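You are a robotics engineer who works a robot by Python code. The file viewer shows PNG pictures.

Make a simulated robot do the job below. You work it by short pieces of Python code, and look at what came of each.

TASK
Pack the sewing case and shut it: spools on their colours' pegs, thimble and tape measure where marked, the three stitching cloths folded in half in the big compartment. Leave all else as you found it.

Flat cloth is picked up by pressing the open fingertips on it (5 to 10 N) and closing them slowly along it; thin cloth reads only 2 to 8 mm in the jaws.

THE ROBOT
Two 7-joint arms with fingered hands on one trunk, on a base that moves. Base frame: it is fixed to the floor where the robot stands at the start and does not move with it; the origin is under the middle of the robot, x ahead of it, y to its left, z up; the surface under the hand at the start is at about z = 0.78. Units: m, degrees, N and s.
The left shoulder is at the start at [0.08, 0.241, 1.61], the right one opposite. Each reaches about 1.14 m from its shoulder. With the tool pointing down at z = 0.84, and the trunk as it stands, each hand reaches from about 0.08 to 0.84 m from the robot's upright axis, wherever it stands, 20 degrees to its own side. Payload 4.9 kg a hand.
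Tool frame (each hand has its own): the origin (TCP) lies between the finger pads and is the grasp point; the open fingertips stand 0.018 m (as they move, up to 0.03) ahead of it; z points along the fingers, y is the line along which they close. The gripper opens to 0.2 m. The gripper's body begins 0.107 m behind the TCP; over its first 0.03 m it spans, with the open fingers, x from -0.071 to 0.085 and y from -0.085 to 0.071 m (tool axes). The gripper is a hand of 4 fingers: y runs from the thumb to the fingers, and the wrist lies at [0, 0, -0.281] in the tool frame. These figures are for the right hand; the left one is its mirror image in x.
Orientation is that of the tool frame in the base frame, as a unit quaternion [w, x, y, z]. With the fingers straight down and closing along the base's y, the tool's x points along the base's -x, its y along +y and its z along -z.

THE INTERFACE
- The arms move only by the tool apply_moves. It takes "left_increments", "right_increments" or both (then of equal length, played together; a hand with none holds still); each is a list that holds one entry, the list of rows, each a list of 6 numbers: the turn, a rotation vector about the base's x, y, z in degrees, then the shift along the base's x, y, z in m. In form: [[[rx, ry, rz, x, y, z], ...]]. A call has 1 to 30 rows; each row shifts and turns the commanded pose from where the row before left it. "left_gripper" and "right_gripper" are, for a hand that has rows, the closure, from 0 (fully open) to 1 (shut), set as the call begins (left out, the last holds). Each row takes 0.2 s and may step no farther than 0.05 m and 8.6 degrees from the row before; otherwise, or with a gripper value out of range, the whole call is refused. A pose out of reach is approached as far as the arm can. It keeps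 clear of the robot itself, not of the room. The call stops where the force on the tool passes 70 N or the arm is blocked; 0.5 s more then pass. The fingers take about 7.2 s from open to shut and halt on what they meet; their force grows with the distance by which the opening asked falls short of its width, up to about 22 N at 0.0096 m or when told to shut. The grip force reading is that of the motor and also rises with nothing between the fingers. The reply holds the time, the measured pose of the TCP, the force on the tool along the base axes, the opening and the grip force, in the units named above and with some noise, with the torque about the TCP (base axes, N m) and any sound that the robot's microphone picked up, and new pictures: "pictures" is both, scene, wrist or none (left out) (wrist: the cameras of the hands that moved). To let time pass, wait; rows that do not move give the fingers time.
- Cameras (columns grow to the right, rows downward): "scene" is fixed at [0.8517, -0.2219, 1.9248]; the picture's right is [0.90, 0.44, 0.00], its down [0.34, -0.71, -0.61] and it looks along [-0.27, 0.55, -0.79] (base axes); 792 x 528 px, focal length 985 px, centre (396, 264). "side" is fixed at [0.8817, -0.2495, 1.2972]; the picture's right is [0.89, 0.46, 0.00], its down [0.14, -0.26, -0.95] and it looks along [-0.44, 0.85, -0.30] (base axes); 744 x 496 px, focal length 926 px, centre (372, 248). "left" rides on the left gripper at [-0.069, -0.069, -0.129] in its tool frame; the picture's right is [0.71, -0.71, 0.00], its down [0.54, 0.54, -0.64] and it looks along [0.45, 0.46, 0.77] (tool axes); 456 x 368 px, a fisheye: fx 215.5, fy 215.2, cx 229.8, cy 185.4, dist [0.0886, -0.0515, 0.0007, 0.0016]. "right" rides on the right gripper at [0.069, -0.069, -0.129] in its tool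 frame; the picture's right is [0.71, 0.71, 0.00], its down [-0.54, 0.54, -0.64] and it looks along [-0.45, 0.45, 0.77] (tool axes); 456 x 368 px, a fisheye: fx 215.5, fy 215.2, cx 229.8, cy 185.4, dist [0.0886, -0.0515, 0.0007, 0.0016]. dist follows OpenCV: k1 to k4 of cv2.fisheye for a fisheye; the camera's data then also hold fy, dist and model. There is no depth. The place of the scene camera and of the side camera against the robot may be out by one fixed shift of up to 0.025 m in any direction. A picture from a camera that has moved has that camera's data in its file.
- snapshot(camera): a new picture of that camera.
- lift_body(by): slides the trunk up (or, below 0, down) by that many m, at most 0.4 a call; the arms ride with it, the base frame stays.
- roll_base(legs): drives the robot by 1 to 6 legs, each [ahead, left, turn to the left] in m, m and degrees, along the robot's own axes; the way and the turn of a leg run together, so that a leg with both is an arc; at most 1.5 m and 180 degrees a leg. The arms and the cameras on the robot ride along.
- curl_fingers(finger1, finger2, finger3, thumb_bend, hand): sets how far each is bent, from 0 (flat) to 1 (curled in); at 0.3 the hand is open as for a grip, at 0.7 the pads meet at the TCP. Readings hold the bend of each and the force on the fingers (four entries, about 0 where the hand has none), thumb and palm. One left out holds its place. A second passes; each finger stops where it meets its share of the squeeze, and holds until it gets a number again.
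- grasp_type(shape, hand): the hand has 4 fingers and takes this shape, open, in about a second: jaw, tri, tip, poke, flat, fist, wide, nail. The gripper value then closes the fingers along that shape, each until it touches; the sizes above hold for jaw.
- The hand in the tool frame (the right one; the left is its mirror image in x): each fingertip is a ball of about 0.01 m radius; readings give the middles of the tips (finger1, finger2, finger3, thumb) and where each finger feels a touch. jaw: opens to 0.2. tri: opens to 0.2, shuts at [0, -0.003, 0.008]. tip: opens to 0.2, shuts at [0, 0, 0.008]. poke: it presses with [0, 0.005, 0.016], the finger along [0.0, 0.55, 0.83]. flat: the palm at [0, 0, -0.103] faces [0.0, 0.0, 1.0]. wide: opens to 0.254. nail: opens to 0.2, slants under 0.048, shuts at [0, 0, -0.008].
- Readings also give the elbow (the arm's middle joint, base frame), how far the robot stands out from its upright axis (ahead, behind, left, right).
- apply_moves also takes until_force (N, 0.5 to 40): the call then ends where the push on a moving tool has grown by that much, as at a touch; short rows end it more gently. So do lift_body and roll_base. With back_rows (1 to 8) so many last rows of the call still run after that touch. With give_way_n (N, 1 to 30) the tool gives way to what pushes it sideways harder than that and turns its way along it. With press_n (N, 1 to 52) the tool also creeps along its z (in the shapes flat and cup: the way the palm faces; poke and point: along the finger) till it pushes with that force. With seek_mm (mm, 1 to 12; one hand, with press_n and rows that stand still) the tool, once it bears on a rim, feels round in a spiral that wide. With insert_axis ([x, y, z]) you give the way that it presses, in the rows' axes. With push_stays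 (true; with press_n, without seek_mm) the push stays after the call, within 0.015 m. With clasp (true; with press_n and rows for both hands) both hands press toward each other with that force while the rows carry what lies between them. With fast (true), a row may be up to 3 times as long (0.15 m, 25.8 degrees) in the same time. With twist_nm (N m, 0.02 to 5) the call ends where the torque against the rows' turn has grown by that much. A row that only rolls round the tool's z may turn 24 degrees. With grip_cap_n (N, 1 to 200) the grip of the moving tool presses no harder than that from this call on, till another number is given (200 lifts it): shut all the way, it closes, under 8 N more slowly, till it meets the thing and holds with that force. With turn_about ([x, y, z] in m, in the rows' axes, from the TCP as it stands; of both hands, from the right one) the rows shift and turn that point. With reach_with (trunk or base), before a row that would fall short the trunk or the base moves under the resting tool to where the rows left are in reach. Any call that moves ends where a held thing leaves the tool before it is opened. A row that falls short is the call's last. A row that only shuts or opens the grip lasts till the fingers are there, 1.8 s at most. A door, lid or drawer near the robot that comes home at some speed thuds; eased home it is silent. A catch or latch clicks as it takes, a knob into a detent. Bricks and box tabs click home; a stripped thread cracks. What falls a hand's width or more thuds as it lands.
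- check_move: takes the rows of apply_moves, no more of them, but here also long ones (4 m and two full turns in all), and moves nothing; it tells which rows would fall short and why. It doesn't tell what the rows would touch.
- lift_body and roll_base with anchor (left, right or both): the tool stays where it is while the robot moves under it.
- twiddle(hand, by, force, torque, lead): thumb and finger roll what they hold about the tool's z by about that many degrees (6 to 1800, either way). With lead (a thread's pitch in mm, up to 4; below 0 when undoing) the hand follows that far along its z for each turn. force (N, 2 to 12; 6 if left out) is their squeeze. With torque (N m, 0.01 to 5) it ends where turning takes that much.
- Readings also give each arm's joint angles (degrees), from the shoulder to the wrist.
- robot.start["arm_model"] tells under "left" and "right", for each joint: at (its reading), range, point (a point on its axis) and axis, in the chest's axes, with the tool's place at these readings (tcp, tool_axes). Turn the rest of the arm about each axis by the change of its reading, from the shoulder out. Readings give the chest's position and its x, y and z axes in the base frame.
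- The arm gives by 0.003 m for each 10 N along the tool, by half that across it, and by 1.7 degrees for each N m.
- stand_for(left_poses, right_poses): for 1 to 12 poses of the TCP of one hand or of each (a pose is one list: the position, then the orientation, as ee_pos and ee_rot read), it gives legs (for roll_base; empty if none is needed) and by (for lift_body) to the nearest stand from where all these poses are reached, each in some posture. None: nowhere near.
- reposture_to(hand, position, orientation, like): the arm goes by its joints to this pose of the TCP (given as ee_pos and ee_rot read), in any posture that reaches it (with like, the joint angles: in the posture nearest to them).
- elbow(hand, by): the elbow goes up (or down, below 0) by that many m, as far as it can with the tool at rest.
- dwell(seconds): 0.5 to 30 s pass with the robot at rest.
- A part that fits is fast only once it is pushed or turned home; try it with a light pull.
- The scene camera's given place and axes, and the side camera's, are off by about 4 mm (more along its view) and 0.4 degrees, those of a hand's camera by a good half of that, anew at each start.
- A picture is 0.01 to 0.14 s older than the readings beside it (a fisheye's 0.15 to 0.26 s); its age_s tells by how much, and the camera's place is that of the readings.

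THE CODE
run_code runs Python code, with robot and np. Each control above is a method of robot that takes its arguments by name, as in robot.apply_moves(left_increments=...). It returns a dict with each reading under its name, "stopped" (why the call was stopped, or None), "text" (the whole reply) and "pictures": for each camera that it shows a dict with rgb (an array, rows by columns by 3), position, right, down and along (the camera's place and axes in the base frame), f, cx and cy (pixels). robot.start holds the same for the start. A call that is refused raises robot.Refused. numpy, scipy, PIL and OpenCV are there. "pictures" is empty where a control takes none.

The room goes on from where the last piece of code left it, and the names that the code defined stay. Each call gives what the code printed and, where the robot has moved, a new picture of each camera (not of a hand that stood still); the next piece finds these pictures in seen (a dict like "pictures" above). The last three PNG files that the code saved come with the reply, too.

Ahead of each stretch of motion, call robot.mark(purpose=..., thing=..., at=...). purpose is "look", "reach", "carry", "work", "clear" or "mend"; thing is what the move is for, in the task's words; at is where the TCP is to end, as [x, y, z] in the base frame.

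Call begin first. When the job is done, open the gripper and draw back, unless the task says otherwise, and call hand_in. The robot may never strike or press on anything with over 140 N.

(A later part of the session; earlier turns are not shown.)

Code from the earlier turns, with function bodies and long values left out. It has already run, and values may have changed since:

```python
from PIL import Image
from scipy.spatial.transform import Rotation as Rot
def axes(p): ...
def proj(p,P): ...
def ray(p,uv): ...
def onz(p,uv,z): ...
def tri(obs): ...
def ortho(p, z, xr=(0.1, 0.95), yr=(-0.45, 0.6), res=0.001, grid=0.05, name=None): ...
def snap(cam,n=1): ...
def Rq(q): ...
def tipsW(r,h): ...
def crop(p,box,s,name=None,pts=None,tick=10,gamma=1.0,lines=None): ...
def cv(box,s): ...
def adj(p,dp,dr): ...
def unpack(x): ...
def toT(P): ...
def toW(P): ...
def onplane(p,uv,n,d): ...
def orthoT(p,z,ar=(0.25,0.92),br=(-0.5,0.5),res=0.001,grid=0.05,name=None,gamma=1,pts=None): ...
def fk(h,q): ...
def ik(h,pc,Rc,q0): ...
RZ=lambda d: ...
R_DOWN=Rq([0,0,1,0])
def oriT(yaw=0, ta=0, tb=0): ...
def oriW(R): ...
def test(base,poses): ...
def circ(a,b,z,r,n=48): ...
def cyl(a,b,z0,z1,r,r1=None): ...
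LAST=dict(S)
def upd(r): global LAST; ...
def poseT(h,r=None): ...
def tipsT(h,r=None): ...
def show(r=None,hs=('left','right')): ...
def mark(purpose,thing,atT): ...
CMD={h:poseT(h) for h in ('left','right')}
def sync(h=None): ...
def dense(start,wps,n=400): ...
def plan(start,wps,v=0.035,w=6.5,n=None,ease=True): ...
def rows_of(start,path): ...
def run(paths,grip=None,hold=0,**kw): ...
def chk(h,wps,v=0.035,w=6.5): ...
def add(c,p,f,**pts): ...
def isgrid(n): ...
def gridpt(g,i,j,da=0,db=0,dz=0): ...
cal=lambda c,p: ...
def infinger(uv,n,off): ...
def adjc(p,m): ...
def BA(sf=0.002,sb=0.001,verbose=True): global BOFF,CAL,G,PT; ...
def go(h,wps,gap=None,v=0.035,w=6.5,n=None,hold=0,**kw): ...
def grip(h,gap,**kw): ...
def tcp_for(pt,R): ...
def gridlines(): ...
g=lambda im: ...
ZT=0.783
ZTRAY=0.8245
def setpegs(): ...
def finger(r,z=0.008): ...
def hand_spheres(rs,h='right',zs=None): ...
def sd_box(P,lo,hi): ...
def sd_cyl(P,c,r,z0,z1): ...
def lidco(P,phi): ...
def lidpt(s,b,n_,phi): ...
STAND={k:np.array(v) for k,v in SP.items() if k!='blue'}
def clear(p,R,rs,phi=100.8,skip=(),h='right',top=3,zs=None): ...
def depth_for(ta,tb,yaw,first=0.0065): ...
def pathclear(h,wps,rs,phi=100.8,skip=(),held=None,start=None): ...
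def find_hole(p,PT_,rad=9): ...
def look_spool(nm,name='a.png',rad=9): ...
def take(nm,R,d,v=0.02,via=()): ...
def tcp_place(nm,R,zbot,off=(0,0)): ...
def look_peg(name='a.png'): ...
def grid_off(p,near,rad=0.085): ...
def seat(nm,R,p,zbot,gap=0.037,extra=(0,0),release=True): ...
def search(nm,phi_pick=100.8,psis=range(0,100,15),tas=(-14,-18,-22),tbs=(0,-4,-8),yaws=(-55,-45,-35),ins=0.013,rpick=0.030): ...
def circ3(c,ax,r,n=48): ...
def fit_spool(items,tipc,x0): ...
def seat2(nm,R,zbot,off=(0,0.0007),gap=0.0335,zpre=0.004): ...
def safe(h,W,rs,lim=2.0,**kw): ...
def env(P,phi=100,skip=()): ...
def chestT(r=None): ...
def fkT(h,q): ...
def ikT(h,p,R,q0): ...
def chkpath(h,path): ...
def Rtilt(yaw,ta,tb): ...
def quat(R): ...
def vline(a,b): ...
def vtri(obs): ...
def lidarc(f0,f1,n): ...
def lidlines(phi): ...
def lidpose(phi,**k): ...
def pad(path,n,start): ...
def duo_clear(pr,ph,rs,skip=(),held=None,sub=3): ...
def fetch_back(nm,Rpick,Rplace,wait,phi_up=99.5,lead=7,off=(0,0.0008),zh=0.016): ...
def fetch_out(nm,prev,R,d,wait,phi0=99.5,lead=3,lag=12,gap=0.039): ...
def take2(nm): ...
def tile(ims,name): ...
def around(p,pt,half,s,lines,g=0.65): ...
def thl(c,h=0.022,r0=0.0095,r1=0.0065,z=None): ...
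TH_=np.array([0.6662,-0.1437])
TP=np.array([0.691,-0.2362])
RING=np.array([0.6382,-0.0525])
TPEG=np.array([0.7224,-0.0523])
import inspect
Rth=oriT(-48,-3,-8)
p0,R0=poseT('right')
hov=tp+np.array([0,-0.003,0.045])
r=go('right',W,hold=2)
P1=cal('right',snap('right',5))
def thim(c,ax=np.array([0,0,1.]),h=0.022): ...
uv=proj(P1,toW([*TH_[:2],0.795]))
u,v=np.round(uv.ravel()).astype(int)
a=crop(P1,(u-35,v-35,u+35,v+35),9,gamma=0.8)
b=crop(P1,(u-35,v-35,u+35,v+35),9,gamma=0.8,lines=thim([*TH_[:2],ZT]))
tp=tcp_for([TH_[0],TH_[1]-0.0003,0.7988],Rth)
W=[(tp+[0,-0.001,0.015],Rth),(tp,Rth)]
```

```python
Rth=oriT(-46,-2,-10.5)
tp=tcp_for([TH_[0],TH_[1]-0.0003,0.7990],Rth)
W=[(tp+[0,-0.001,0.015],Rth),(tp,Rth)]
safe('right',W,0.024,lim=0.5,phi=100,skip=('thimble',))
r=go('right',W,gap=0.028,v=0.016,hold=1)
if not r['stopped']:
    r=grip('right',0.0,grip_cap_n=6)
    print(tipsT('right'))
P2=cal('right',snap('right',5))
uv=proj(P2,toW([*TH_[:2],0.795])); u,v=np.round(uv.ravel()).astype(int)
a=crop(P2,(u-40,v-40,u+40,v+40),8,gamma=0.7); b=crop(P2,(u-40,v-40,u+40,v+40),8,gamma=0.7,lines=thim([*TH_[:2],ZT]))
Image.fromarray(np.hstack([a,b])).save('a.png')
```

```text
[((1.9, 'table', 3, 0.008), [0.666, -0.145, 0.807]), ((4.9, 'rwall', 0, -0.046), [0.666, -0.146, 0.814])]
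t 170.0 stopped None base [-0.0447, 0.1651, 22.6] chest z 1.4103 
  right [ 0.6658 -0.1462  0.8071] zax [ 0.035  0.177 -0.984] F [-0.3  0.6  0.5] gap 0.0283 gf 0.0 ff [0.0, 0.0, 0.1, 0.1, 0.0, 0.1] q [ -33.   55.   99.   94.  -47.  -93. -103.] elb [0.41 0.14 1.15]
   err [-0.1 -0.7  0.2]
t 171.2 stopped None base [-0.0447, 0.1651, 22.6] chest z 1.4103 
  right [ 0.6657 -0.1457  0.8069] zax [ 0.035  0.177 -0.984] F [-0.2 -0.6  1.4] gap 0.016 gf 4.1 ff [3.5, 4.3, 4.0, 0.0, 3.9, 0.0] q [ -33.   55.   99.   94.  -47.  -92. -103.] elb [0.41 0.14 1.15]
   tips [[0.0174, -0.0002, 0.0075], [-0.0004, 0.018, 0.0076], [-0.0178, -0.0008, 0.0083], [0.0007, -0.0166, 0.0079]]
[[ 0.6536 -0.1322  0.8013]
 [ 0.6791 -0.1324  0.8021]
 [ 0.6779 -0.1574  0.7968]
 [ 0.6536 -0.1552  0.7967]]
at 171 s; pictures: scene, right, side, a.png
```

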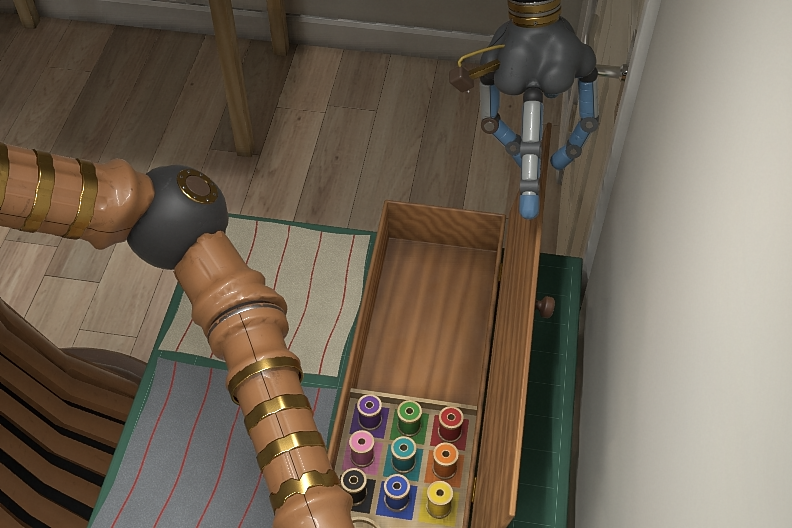

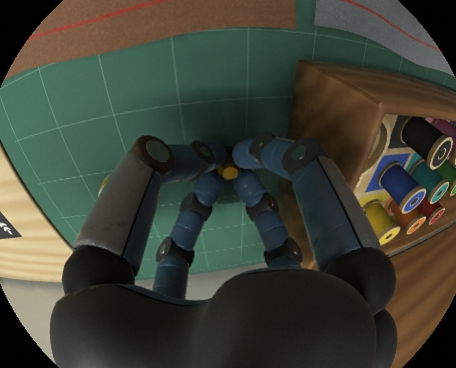

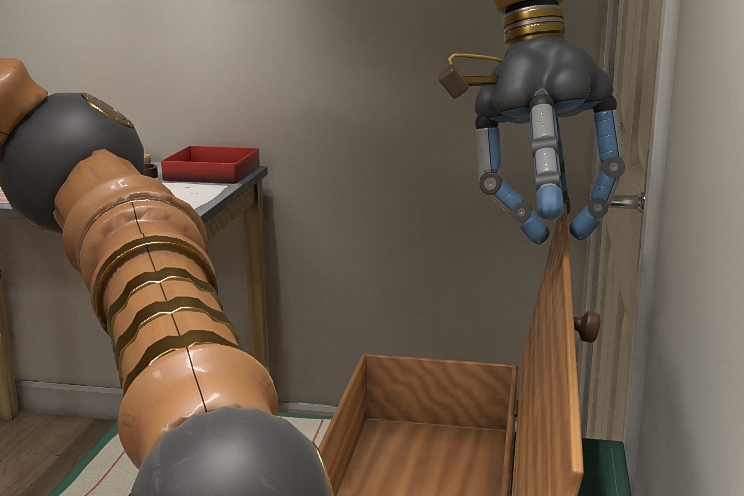

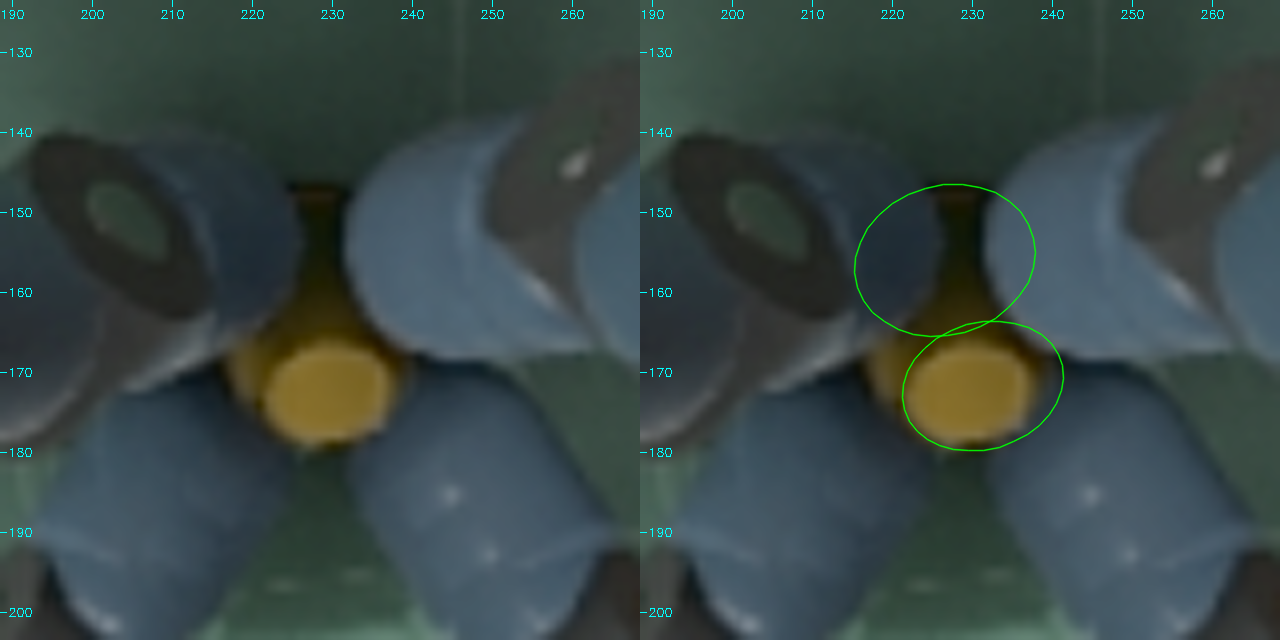

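```python
p0,R0=poseT('right')
Rpl=oriT(-49,-15,4)
ax_tool=R0.inv().apply([0,0,1.]); rim_tool=R0.inv().apply(np.array([TH_[0],TH_[1]-0.0006,ZT])-p0); print(ax_tool,rim_tool)
def th_tcp(eng,R=None,peg=None):
    R=R or Rpl; ax=R.apply(ax_tool); top=np.array([*(TPEG[:2] if peg is None else peg),0.8385]); return top-ax*eng-R.apply(rim_tool)
fin=th_tcp(0.003); hov=fin+[-0.002,0,0.027]; print(fin,Rpl.apply(ax_tool))
Rm=oriT(-47,-7,-5)
W=[(p0+[0,-0.003,0.04],R0),(np.array([0.670,-0.142,0.895]),R0),(np.array([0.688,-0.105,0.918]),Rm),(np.array([0.708,-0.058,0.910]),Rpl),(hov,Rpl)]
safe('right',W,0.0178,lim=2,phi=100,skip=('thimble','table'),held=(np.array([0,0,0.008]),0.01,0.017))
print(chk('right',W).split('\n')[0])
mark('carry','thimble',fin)
r=go('right',W,hold=2)
P3=cal('right',snap('right',6))
p,R=poseT('right')
uv=proj(P3,toW(p+R.apply(rim_tool))); u,v=np.round(uv.ravel()).astype(int)
L=thim(p+R.apply(rim_tool),R.apply(ax_tool))
t=np.linspace(0,2*np.pi,33)
def circT(c,r_,z): return toW(np.stack([c[0]+r_*np.cos(t),c[1]+r_*np.sin(t),np.full_like(t,z)],1))
L+= [circT(TPEG,0.006,ZTRAY),circT(TPEG,0.006,0.8325)]
a=crop(P3,(u-40,v-45,u+40,v+35),8,gamma=0.7); b=crop(P3,(u-40,v-45,u+40,v+35),8,gamma=0.7,lines=L,pts=[toW([*TPEG[:2],0.8385])])
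Image.fromarray(np.hstack([a,b])).save('a.png')
crop(P3,(100,0,356,230),4,'b.png',tick=20,lines=[circT(RING,0.0268,ZTRAY+0.005)])
```

```text
[ 0.1023  0.1484 -0.9836] [-0.0018 -0.0022  0.0238]
[ 0.7174 -0.0486  0.8585] [-0.2094  0.2423  0.9473]
[((9.5, 'rwall', 0, -0.046), [0.666, -0.147, 0.815]), ((11.5, 'lid', 1, -0.046), [0.715, -0.049, 0.886]), ((22.5, 'rwall', 'held'), [0.701, -0.073, 0.915]), ((25.0, 'back', 'held'), [0.715, -0.049, 0.886])]
every row is in reach
t 173.6 stopped None base [-0.0447, 0.1651, 22.6] chest z 1.409 
  right [ 0.7151 -0.0484  0.8859] zax [ 0.26  -0.061 -0.964] F [-1.   0.3 -1.4] gap 0.0153 gf 5.6 ff [5.0, 5.7, 5.6, 0.0, 5.2, 0.1] q [-54.  57.  97. 105. -48. -80. -88.] elb [0.33 0.24 1.16]
   err [-0.2  0.2  0.4]
at 174 s; pictures: scene, right, side, a.png, b.png
```

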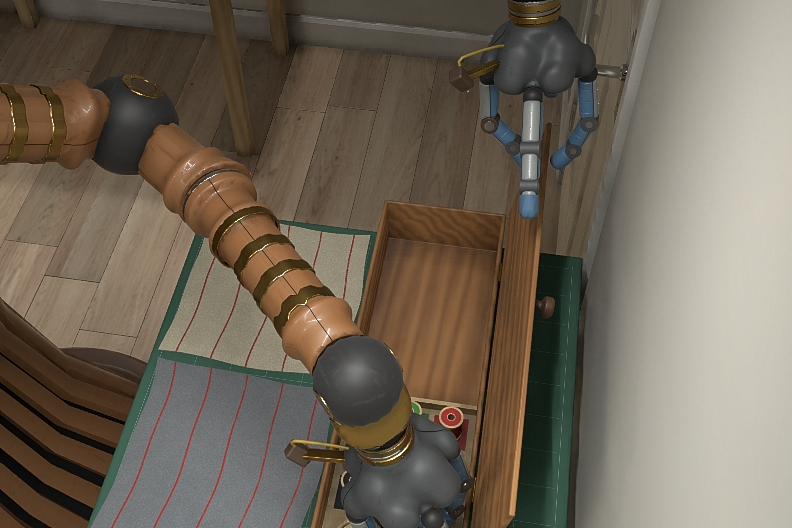

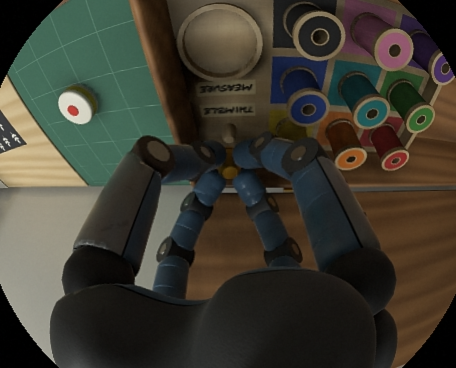

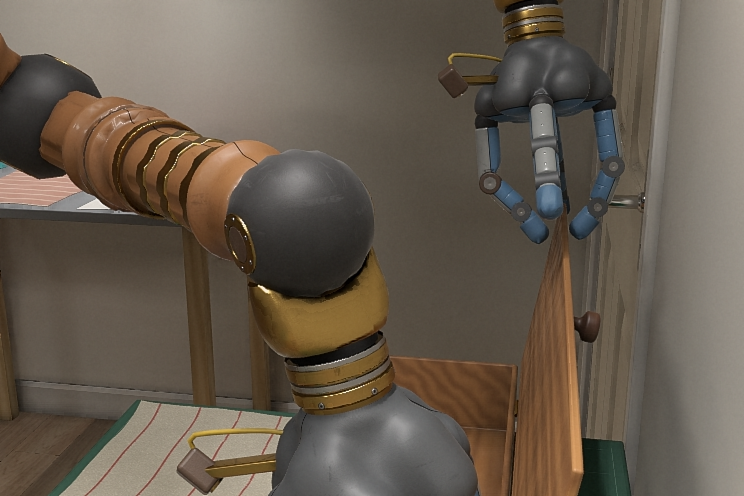

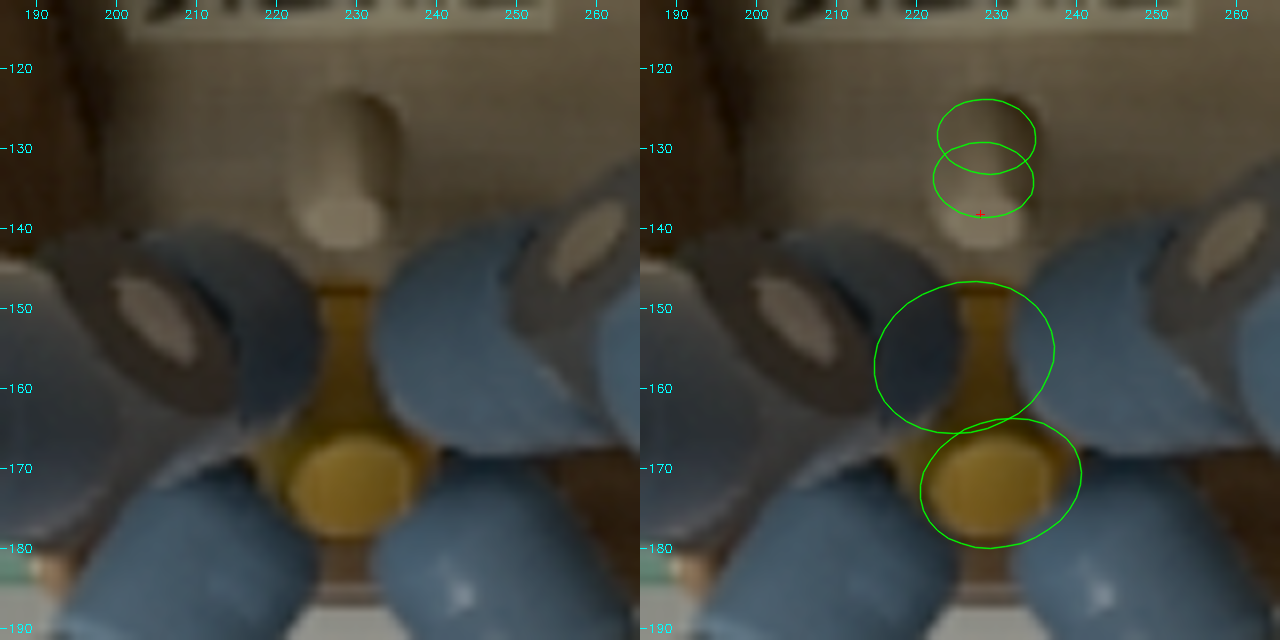

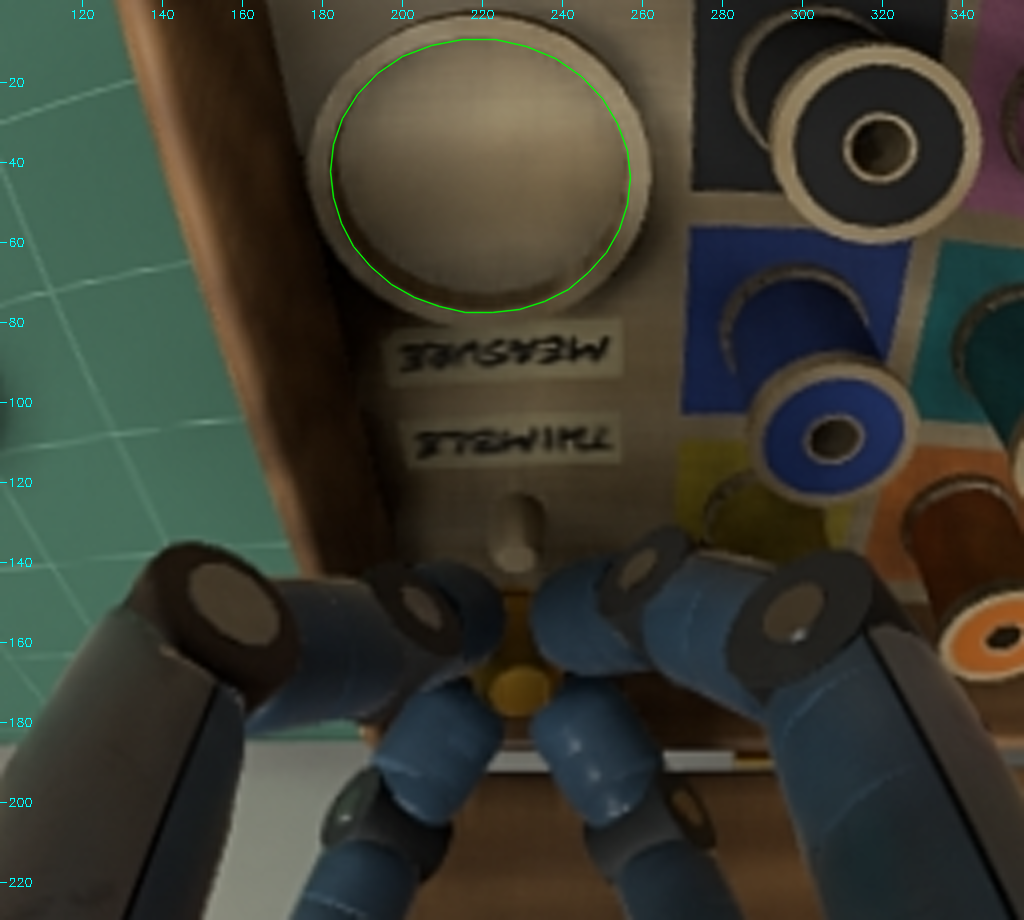

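```python
pegc=np.array(TPEG[:2])+[0.0,0.0]
fin=th_tcp(0.0022,peg=pegc)+np.array([-0.0003,0.0002,0]); print(fin)
W=[(fin+[-0.001,0.0008,0.008],Rpl),(fin,Rpl)]
print(pathclear('right',W,0.0175,phi=100,skip=('thimble',)), clear(fin,Rpl,0.0205,100,skip=('thimble',)))
r=go('right',W,v=0.008,hold=2,until_force=7)
P4=cal('right',snap('right',6))
p,R=poseT('right')
uv=proj(P4,toW(p+R.apply(rim_tool))); u,v=np.round(uv.ravel()).astype(int)
L=thim(p+R.apply(rim_tool),R.apply(ax_tool))+[circT(TPEG,0.0065,ZTRAY)]
a=crop(P4,(u-40,v-45,u+40,v+35),8,gamma=0.6); b=crop(P4,(u-40,v-45,u+40,v+35),8,gamma=0.6,lines=L,pts=[toW([*TPEG[:2],0.840])])
Image.fromarray(np.hstack([a,b])).save('a.png')
```

```text
[ 0.7169 -0.0482  0.8593]
[((1.7, 'rwall', 3, -0.018), [0.717, -0.048, 0.859])] [(-0.4, 'rwall', 3, -0.018), (0.4, 'back', 1, -0.01), (0.6, 'peg blue', 0, -0.025)]
t 175.7 stopped None base [-0.0447, 0.1651, 22.6] chest z 1.409 
  right [ 0.7173 -0.0484  0.859 ] zax [ 0.258 -0.072 -0.964] F [-0.5 -0.  -0.3] gap 0.0153 gf 5.6 ff [4.9, 5.8, 5.6, 0.0, 5.4, 0.0] q [-54.  55.  98. 102. -47. -77. -86.] elb [0.32 0.23 1.15]
   err [ 0.3 -0.1 -0.3]
at 176 s; pictures: scene, right, side, a.png
```

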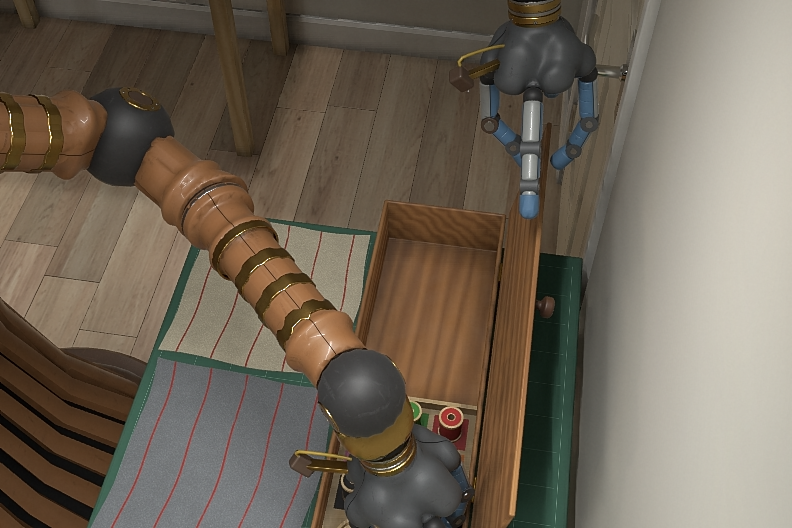

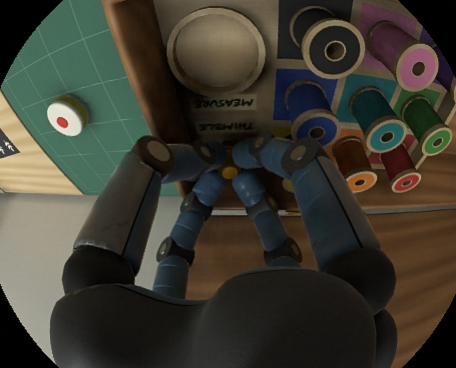

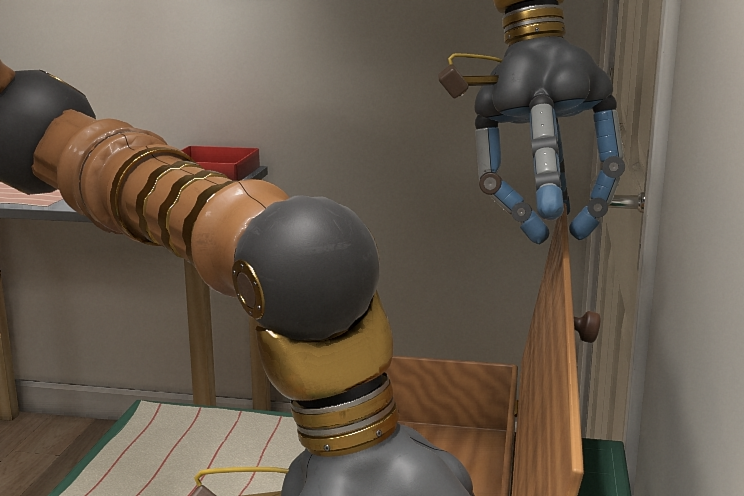

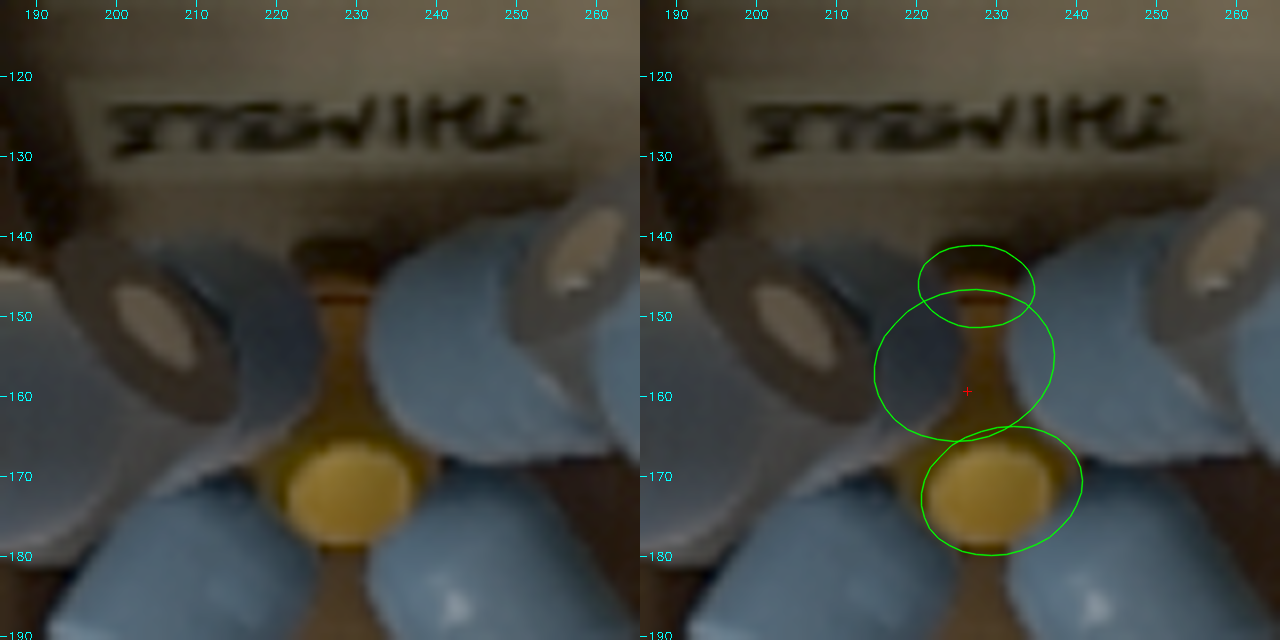

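```python
mark('clear','thimble',poseT('right')[0])
sync('right'); r=run({'right':[CMD['right']]},{'right':0.022},2); show(r,('right',))
P5=cal('right',snap('right',6))
L=thim([*TPEG[:2],ZTRAY])
a=crop(P5,(u-40,v-45,u+40,v+35),8,gamma=0.6); b=crop(P5,(u-40,v-45,u+40,v+35),8,gamma=0.6,lines=L)
Image.fromarray(np.hstack([a,b])).save('a.png')
```

```text
t 177.0 stopped None base [-0.0447, 0.1651, 22.6] chest z 1.409 
  right [ 0.7174 -0.0485  0.859 ] zax [ 0.258 -0.072 -0.964] F [-0.  -0.5 -0.2] gap 0.0208 gf 0.0 ff [0.2, 0.1, 0.1, 0.0, 0.1, 0.0] q [-54.  55.  98. 102. -47. -77. -86.] elb [0.32 0.23 1.15]
at 177 s; pictures: scene, right, side, a.png
```

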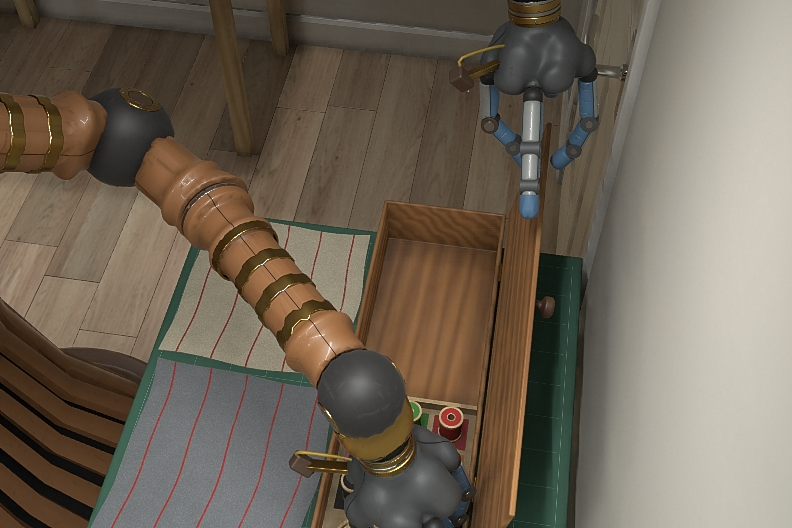

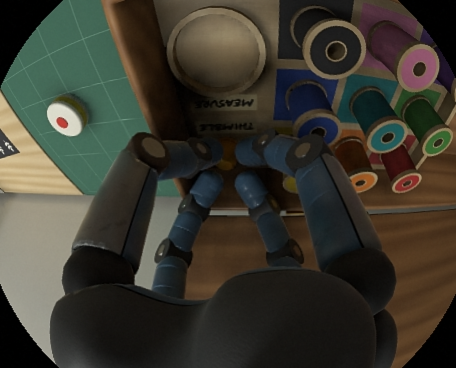

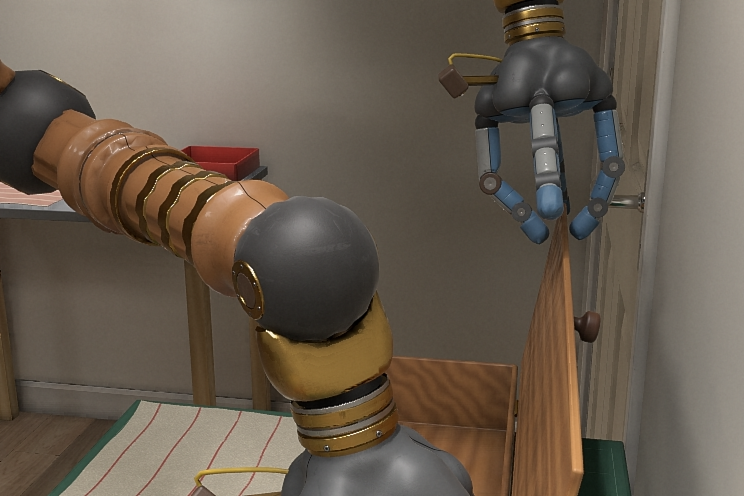

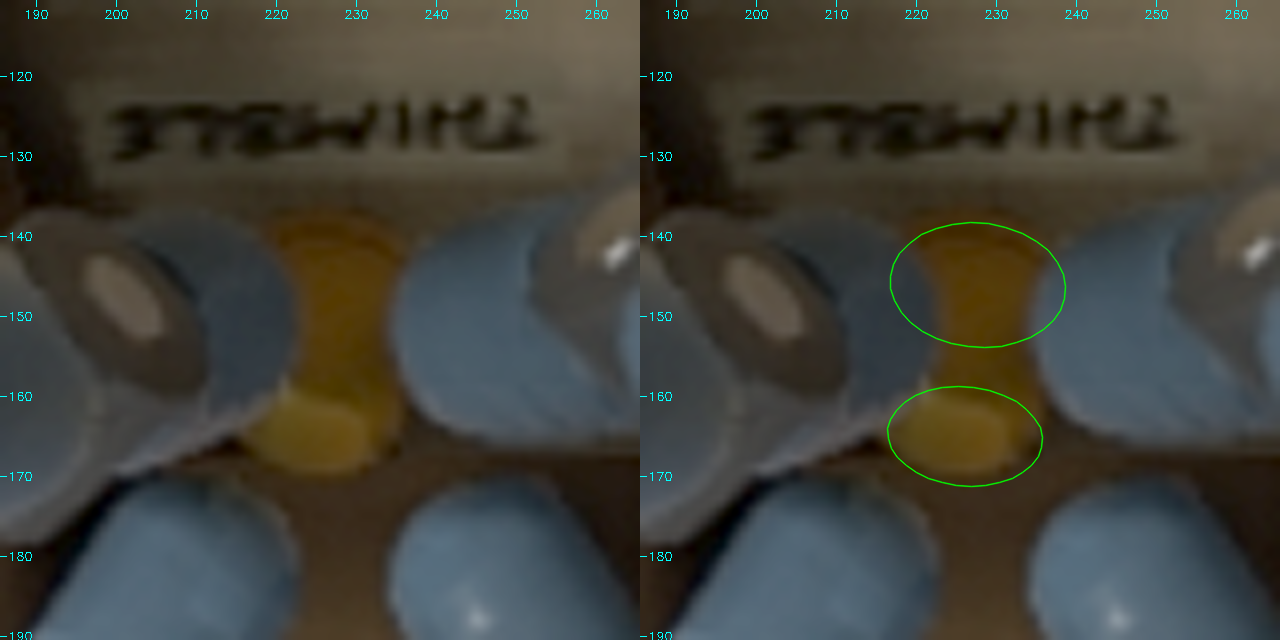

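```python
STAND.pop('thimble',None)
ims=[]
for P in (P3,P5):
    ims.append(orthoT(P,ZTRAY+0.005,(RING[0]-0.04,RING[0]+0.04),(RING[1]-0.04,RING[1]+0.04),0.00014,0.01,gamma=0.7))
Image.fromarray(np.hstack(ims)).save('a.png')
ims=[]
for P in (P3,P5):
    ims.append(orthoT(P,ZT+0.018,(TP[0]-0.045,TP[0]+0.045),(TP[1]-0.04,TP[1]+0.05),0.00016,0.01,gamma=0.8))
Image.fromarray(np.hstack(ims)).save('b.png')
print(RING,TP)
```

```text
[ 0.6382 -0.0525] [ 0.691  -0.2362]
at 177 s; pictures: a.png, b.png
```

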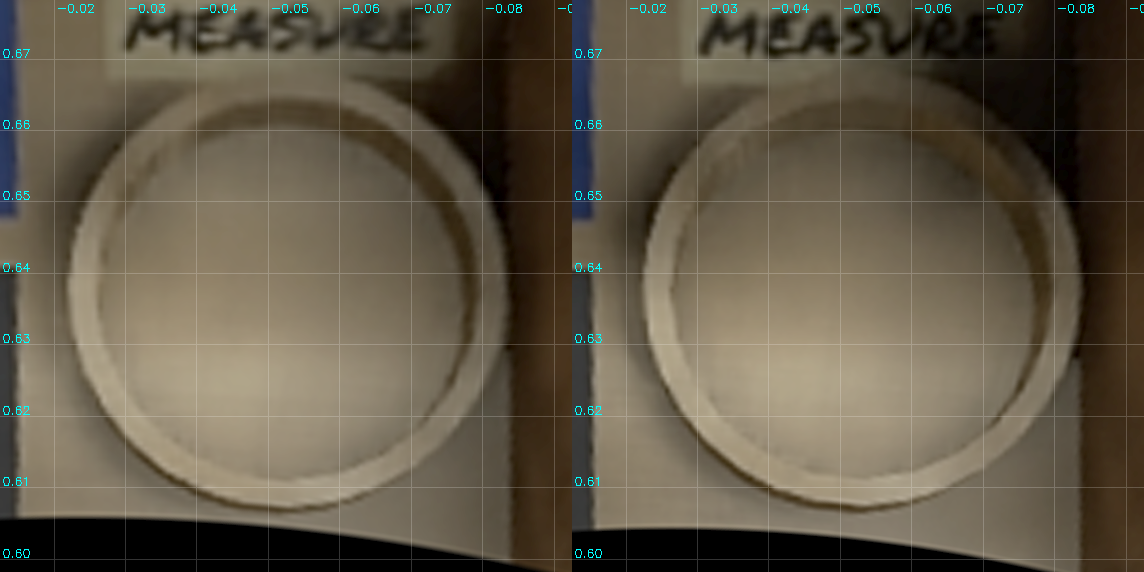

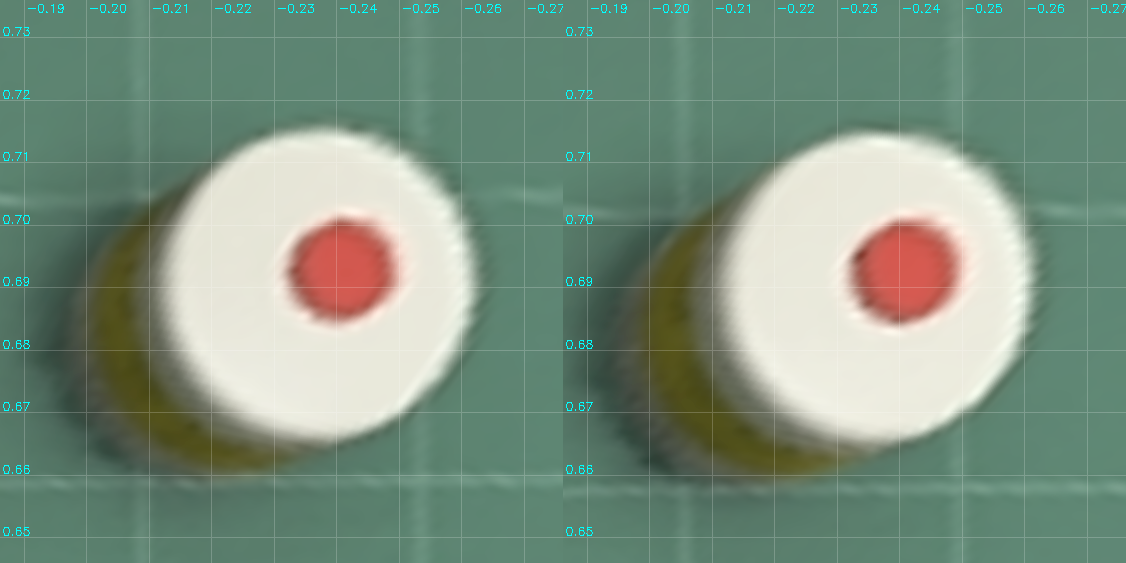

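```python
RING=np.array([0.6378,-0.0529]); TP=np.array([0.6905,-0.2368]); STAND['tape']=TP
print(toT(P3['position']),toT(P5['position']))
_env0=env
def env(P,phi=100,skip=()):
    D=_env0(P,phi,skip)
    if 'thimble' not in skip: D['thimble']=sd_cyl(P,TPEG[:2],0.0105,ZTRAY,ZTRAY+0.0225)
    return D
def tape_pose(yaw,al,be,low,hg=0.013):
    # al: tilt in the pinch plane (tape tilts too), be: lean about the pinch axis (tape does not)
    Ry=RZ(yaw); y=Ry.apply([0,1,0]); x=Ry.apply([1,0,0])
    Rt=Rot.from_rotvec(-np.radians(al)*x)   # top leans toward +y
    R=Rt*Rot.from_rotvec(np.radians(be)*y)*Ry*R_DOWN
    ax=Rt.apply([0,0,1.]); bot=np.array([*RING,ZTRAY+low+0.025*abs(np.sin(np.radians(al)))])
    return tcp_for(bot+ax*hg,R),R,bot,ax
def minlow(yaw,al,be,rs,zs,lim=0.5):
    for low in np.arange(0,0.04,0.001):
        p,R,_,_=tape_pose(yaw,al,be,low); c=clear(p,R,rs,100,('tape',),zs=zs,top=2)
        if c[0][0]>=lim: return round(low,3),c
    return 1,c
out=[]
for yaw in (-90,-80,-70,-65,-60,-55,-50):
    for al in (0,5,10,15,20):
        for be in (0,-10,-20,10):
            out.append((al,*minlow(yaw,al,be,[0.143,0.037,0.143,0.037],[-0.011,0.008,-0.011,0.008]),yaw,be))
for al in (0,5,10,15,20):
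    for o in sorted([x for x in out if x[0]==al],key=lambda x:x[1])[:3]: print(o)
print('four')
for yaw in (-45,-55,-35): print(yaw,minlow(yaw,0,0,0.037,None))
```

```text
[ 0.5846 -0.0338  0.9882] [ 0.5867 -0.033   0.9612]
(0, np.float64(0.029), [(0.5, 'front', 3, -0.002), (1.9, 'rwall', 3, 0.003)], -60, 0)
(0, np.float64(0.029), [(1.0, 'front', 3, -0.002), (1.2, 'rwall', 3, -0.002)], -60, 10)
(0, np.float64(0.03), [(0.7, 'front', 3, -0.002), (2.9, 'rwall', 3, 0.003)], -60, -10)
(5, np.float64(0.021), [(0.6, 'front', 3, -0.002), (2.1, 'rwall', 3, -0.002)], -60, 0)
(5, np.float64(0.021), [(0.8, 'rwall', 3, -0.002), (1.2, 'front', 3, -0.002)], -60, 10)
(5, np.float64(0.022), [(0.5, 'front', 3, -0.002), (3.2, 'rwall', 3, 0.003)], -60, -10)
(10, np.float64(0.011), [(0.7, 'front', 3, -0.006), (1.7, 'rwall', 3, -0.002)], -60, 0)
(10, np.float64(0.012), [(0.5, 'rwall', 3, -0.002), (1.8, 'front', 3, -0.002)], -60, 10)
(10, np.float64(0.013), [(0.5, 'front', 3, -0.002), (3.8, 'rwall', 3, -0.002)], -65, 10)
(15, np.float64(0.002), [(0.7, 'front', 3, -0.006), (1.0, 'tray', 1, 0.008)], -65, 10)
(15, np.float64(0.003), [(0.6, 'rwall', 3, -0.006), (2.0, 'tray', 1, 0.008)], -60, 10)
(15, np.float64(0.005), [(0.8, 'front', 3, -0.002), (4.0, 'tray', 1, 0.008)], -70, 10)
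(20, np.float64(0.003), [(0.6, 'tray', 1, 0.008), (4.5, 'front', 3, -0.002)], -70, 10)
(20, np.float64(0.003), [(0.6, 'tray', 1, 0.008), (5.7, 'front', 3, -0.002)], -65, 10)
(20, np.float64(0.003), [(0.6, 'tray', 1, 0.008), (0.7, 'peg yellow', 1, -0.041)], -60, 10)
four
-45 (np.float64(0.039), [(0.5, 'rwall', 2, 0.008), (11.7, 'front', 0, 0.003)])
-55 (1, [(-1.3, 'rwall', 2, 0.008), (8.2, 'front', 3, 0.008)])
-35 (1, [(-1.3, 'rwall', 3, 0.008), (8.2, 'front', 0, 0.008)])
at 177 s; pictures: none, as the robot has not moved
```

```python
print([ (j['range']) for j in robot.start['arm_model']['right']['joints']] if 'joints' in robot.start['arm_model']['right'] else robot.start['arm_model']['right'].keys())
uv=proj(P1,toW([*RING,0.83])); u,v=np.round(uv.ravel()).astype(int)
a=crop(P1,(u-20,v-40,u+40,v+40),9,gamma=0.7)
b=crop(P1,(u-20,v-40,u+40,v+40),9,gamma=0.7,lines=[circT(RING,0.0268,ZTRAY),circT(RING,0.0268,ZTRAY+0.005),circT(RING,0.0308,ZTRAY+0.005)])
Image.fromarray(np.hstack([a,b])).save('a.png')
uv=proj(P5,toW([*RING,0.83])); u,v=np.round(uv.ravel()).astype(int)
a=crop(P5,(u-55,max(v-48,0),u+55,v+52),5.5,gamma=0.7,lines=[circT(RING-[0.001,-0.0004],0.0262,ZTRAY),circT(RING-[0.001,-0.0004],0.0262,ZTRAY+0.008)])
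b=crop(P5,(u-55,max(v-48,0),u+55,v+52),5.5,gamma=0.7,lines=[circT(RING,0.0268,ZTRAY),circT(RING,0.0268,ZTRAY+0.005)])
Image.fromarray(np.hstack([a,b])).save('b.png')
```

```text
dict_keys(['at', 'range', 'point', 'axis', 'slides', 'tcp', 'tool_axes'])
at 177 s; pictures: a.png, b.png
```

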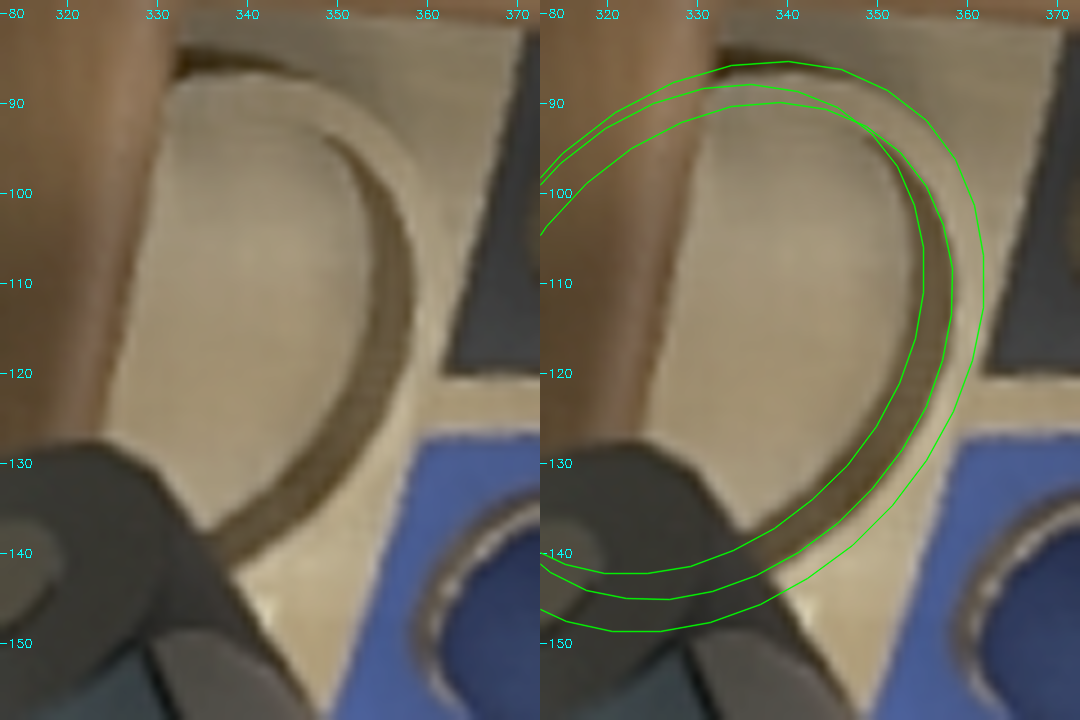

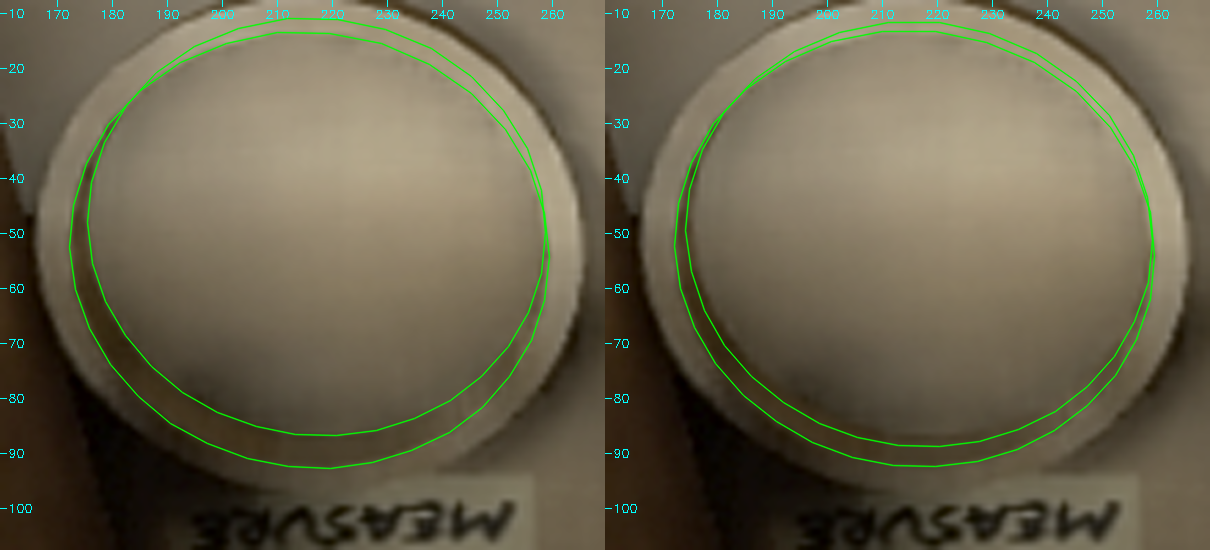

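```python
print(robot.start['arm_model']['right']['range'])
ZRING=ZTRAY+0.0075; RING=np.array([0.6372,-0.0526])
YW,BE=-62,4
pT,RT,_,_=tape_pose(YW,0,BE,0); tpk=tcp_for([*TP,ZT+0.0135],RT)
p0,R0=poseT('right')
hov=tpk+[0,0,0.075]
TIPZ=[-0.011,0.008,-0.011,0.008]
print('open at hover',clear(hov,RT,[0.145,0.11,0.145,0.11],100,zs=TIPZ),'at pick',clear(tpk,RT,[0.145,0.045,0.145,0.045],100,('tape',),zs=TIPZ))
W=[(p0+[-0.004,0.002,0.02],R0),(p0+[-0.012,-0.005,0.052],oriT(-50,-12,2)),(np.array([0.695,-0.12,0.915]),oriT(-55,-4,-2)),(hov+[0,0.02,0.02],RT),(hov,RT)]
print(pathclear('right',W,0.0205,phi=100,skip=('thimble',)))
print(chk('right',W).split('\n')[0])
pf,Rf,_,_=tape_pose(YW,12.5,BE,0.008); print(pf,clear(pf,Rf,[0.143,0.037,0.143,0.037],100,('tape',),zs=TIPZ))
q=LAST['right_joint angles']
for p_,R_ in ((hov,RT),(tpk,RT),(pf,Rf)):
    q,e,er=ikT('right',p_,R_,q); print(np.round(q),e,er)
```

```text
[[-107.0, 107.0], [-66.0, 124.0], [-147.0, 147.0], [2.0, 147.0], [-164.0, 164.0], [-115.0, 115.0], [-172.0, 172.0]]
open at hover [(29.5, 'rwall', 0, -0.012), (41.3, 'front', 0, -0.012), (69.6, 'tray', 0, -0.012)] at pick [(3.0, 'table', 1, 0.008), (10.0, 'rwall', 0, -0.012), (10.2, 'tray', 0, -0.012)]
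[((1.7, 'rwall', 3, -0.01), [0.716, -0.047, 0.867]), ((11.4, 'lid', 1, -0.046), [0.713, -0.047, 0.882]), ((56.6, 'tape', 2, 0.008), [0.691, -0.237, 0.879])]
every row is in reach
[ 0.6415 -0.051   0.8584] [(1.0, 'front', 3, -0.002), (3.3, 'rwall', 3, -0.002), (7.6, 'tray', 1, 0.008)]
[ -22.   52.   81.   89.  -51. -100.  -84.] 0.008564519105177047 0.001041478603184966
[-20.  42.  75.  82. -40. -98. -76.] 0.009247651094763741 0.0009626275120155774
[ -43.   41.   73.   92.  -49. -112.  -60.] 0.0007605238883702545 0.0001075479662349582
at 177 s; pictures: scene, side
```

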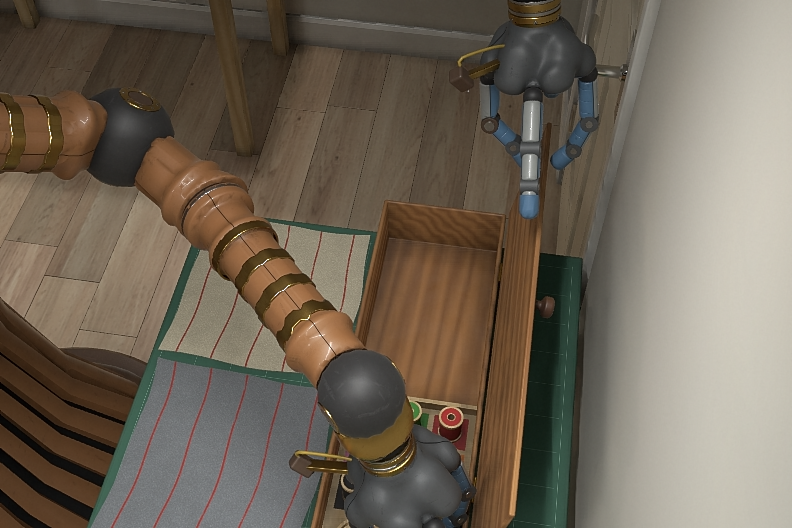

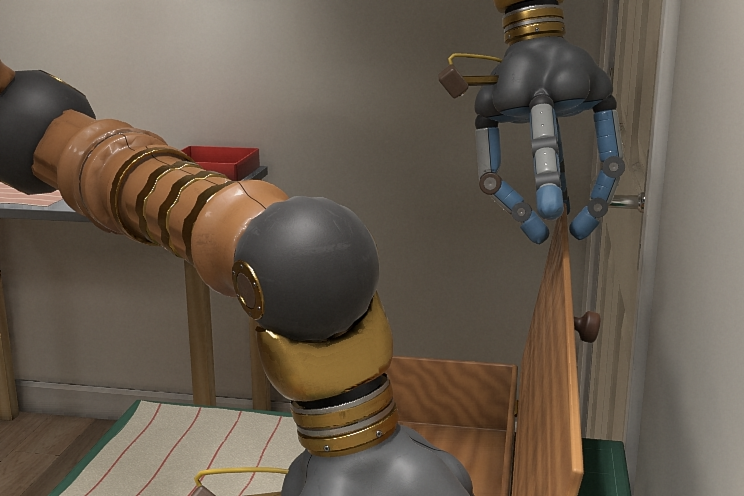

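```python
mark('reach','tape measure',tpk)
r=go('right',W)
r=upd(robot.grasp_type(shape='tip',hand='right')); show(r,('right',)); print(r['right_fingertips'])
P6=cal('right',snap('right',6))
Image.fromarray(np.hstack([orthoT(P6,z,(TP[0]-0.045,TP[0]+0.04),(TP[1]-0.04,TP[1]+0.04),0.00014,0.01,gamma=1.2) for z in (ZT+0.018,ZT+0.002)])).save('a.png')
print(toT(P6['position']))
S=cal('scene',snap('scene',2)); D_=cal('side',snap('side',2))
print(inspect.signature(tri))
```

```text
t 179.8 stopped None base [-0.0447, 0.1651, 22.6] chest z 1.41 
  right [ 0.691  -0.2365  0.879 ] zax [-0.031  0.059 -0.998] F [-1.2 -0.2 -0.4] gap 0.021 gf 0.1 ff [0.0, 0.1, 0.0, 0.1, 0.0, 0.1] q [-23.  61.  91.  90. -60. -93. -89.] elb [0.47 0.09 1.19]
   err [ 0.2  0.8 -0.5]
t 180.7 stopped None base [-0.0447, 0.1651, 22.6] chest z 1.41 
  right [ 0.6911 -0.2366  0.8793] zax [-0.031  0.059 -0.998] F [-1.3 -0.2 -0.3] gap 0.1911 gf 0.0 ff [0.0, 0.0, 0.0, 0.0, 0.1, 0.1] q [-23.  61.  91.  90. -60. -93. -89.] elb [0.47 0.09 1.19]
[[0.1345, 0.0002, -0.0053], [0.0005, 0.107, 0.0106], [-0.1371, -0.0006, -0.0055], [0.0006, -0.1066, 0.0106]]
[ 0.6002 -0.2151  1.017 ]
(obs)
at 181 s; pictures: scene, right, side, a.png
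```

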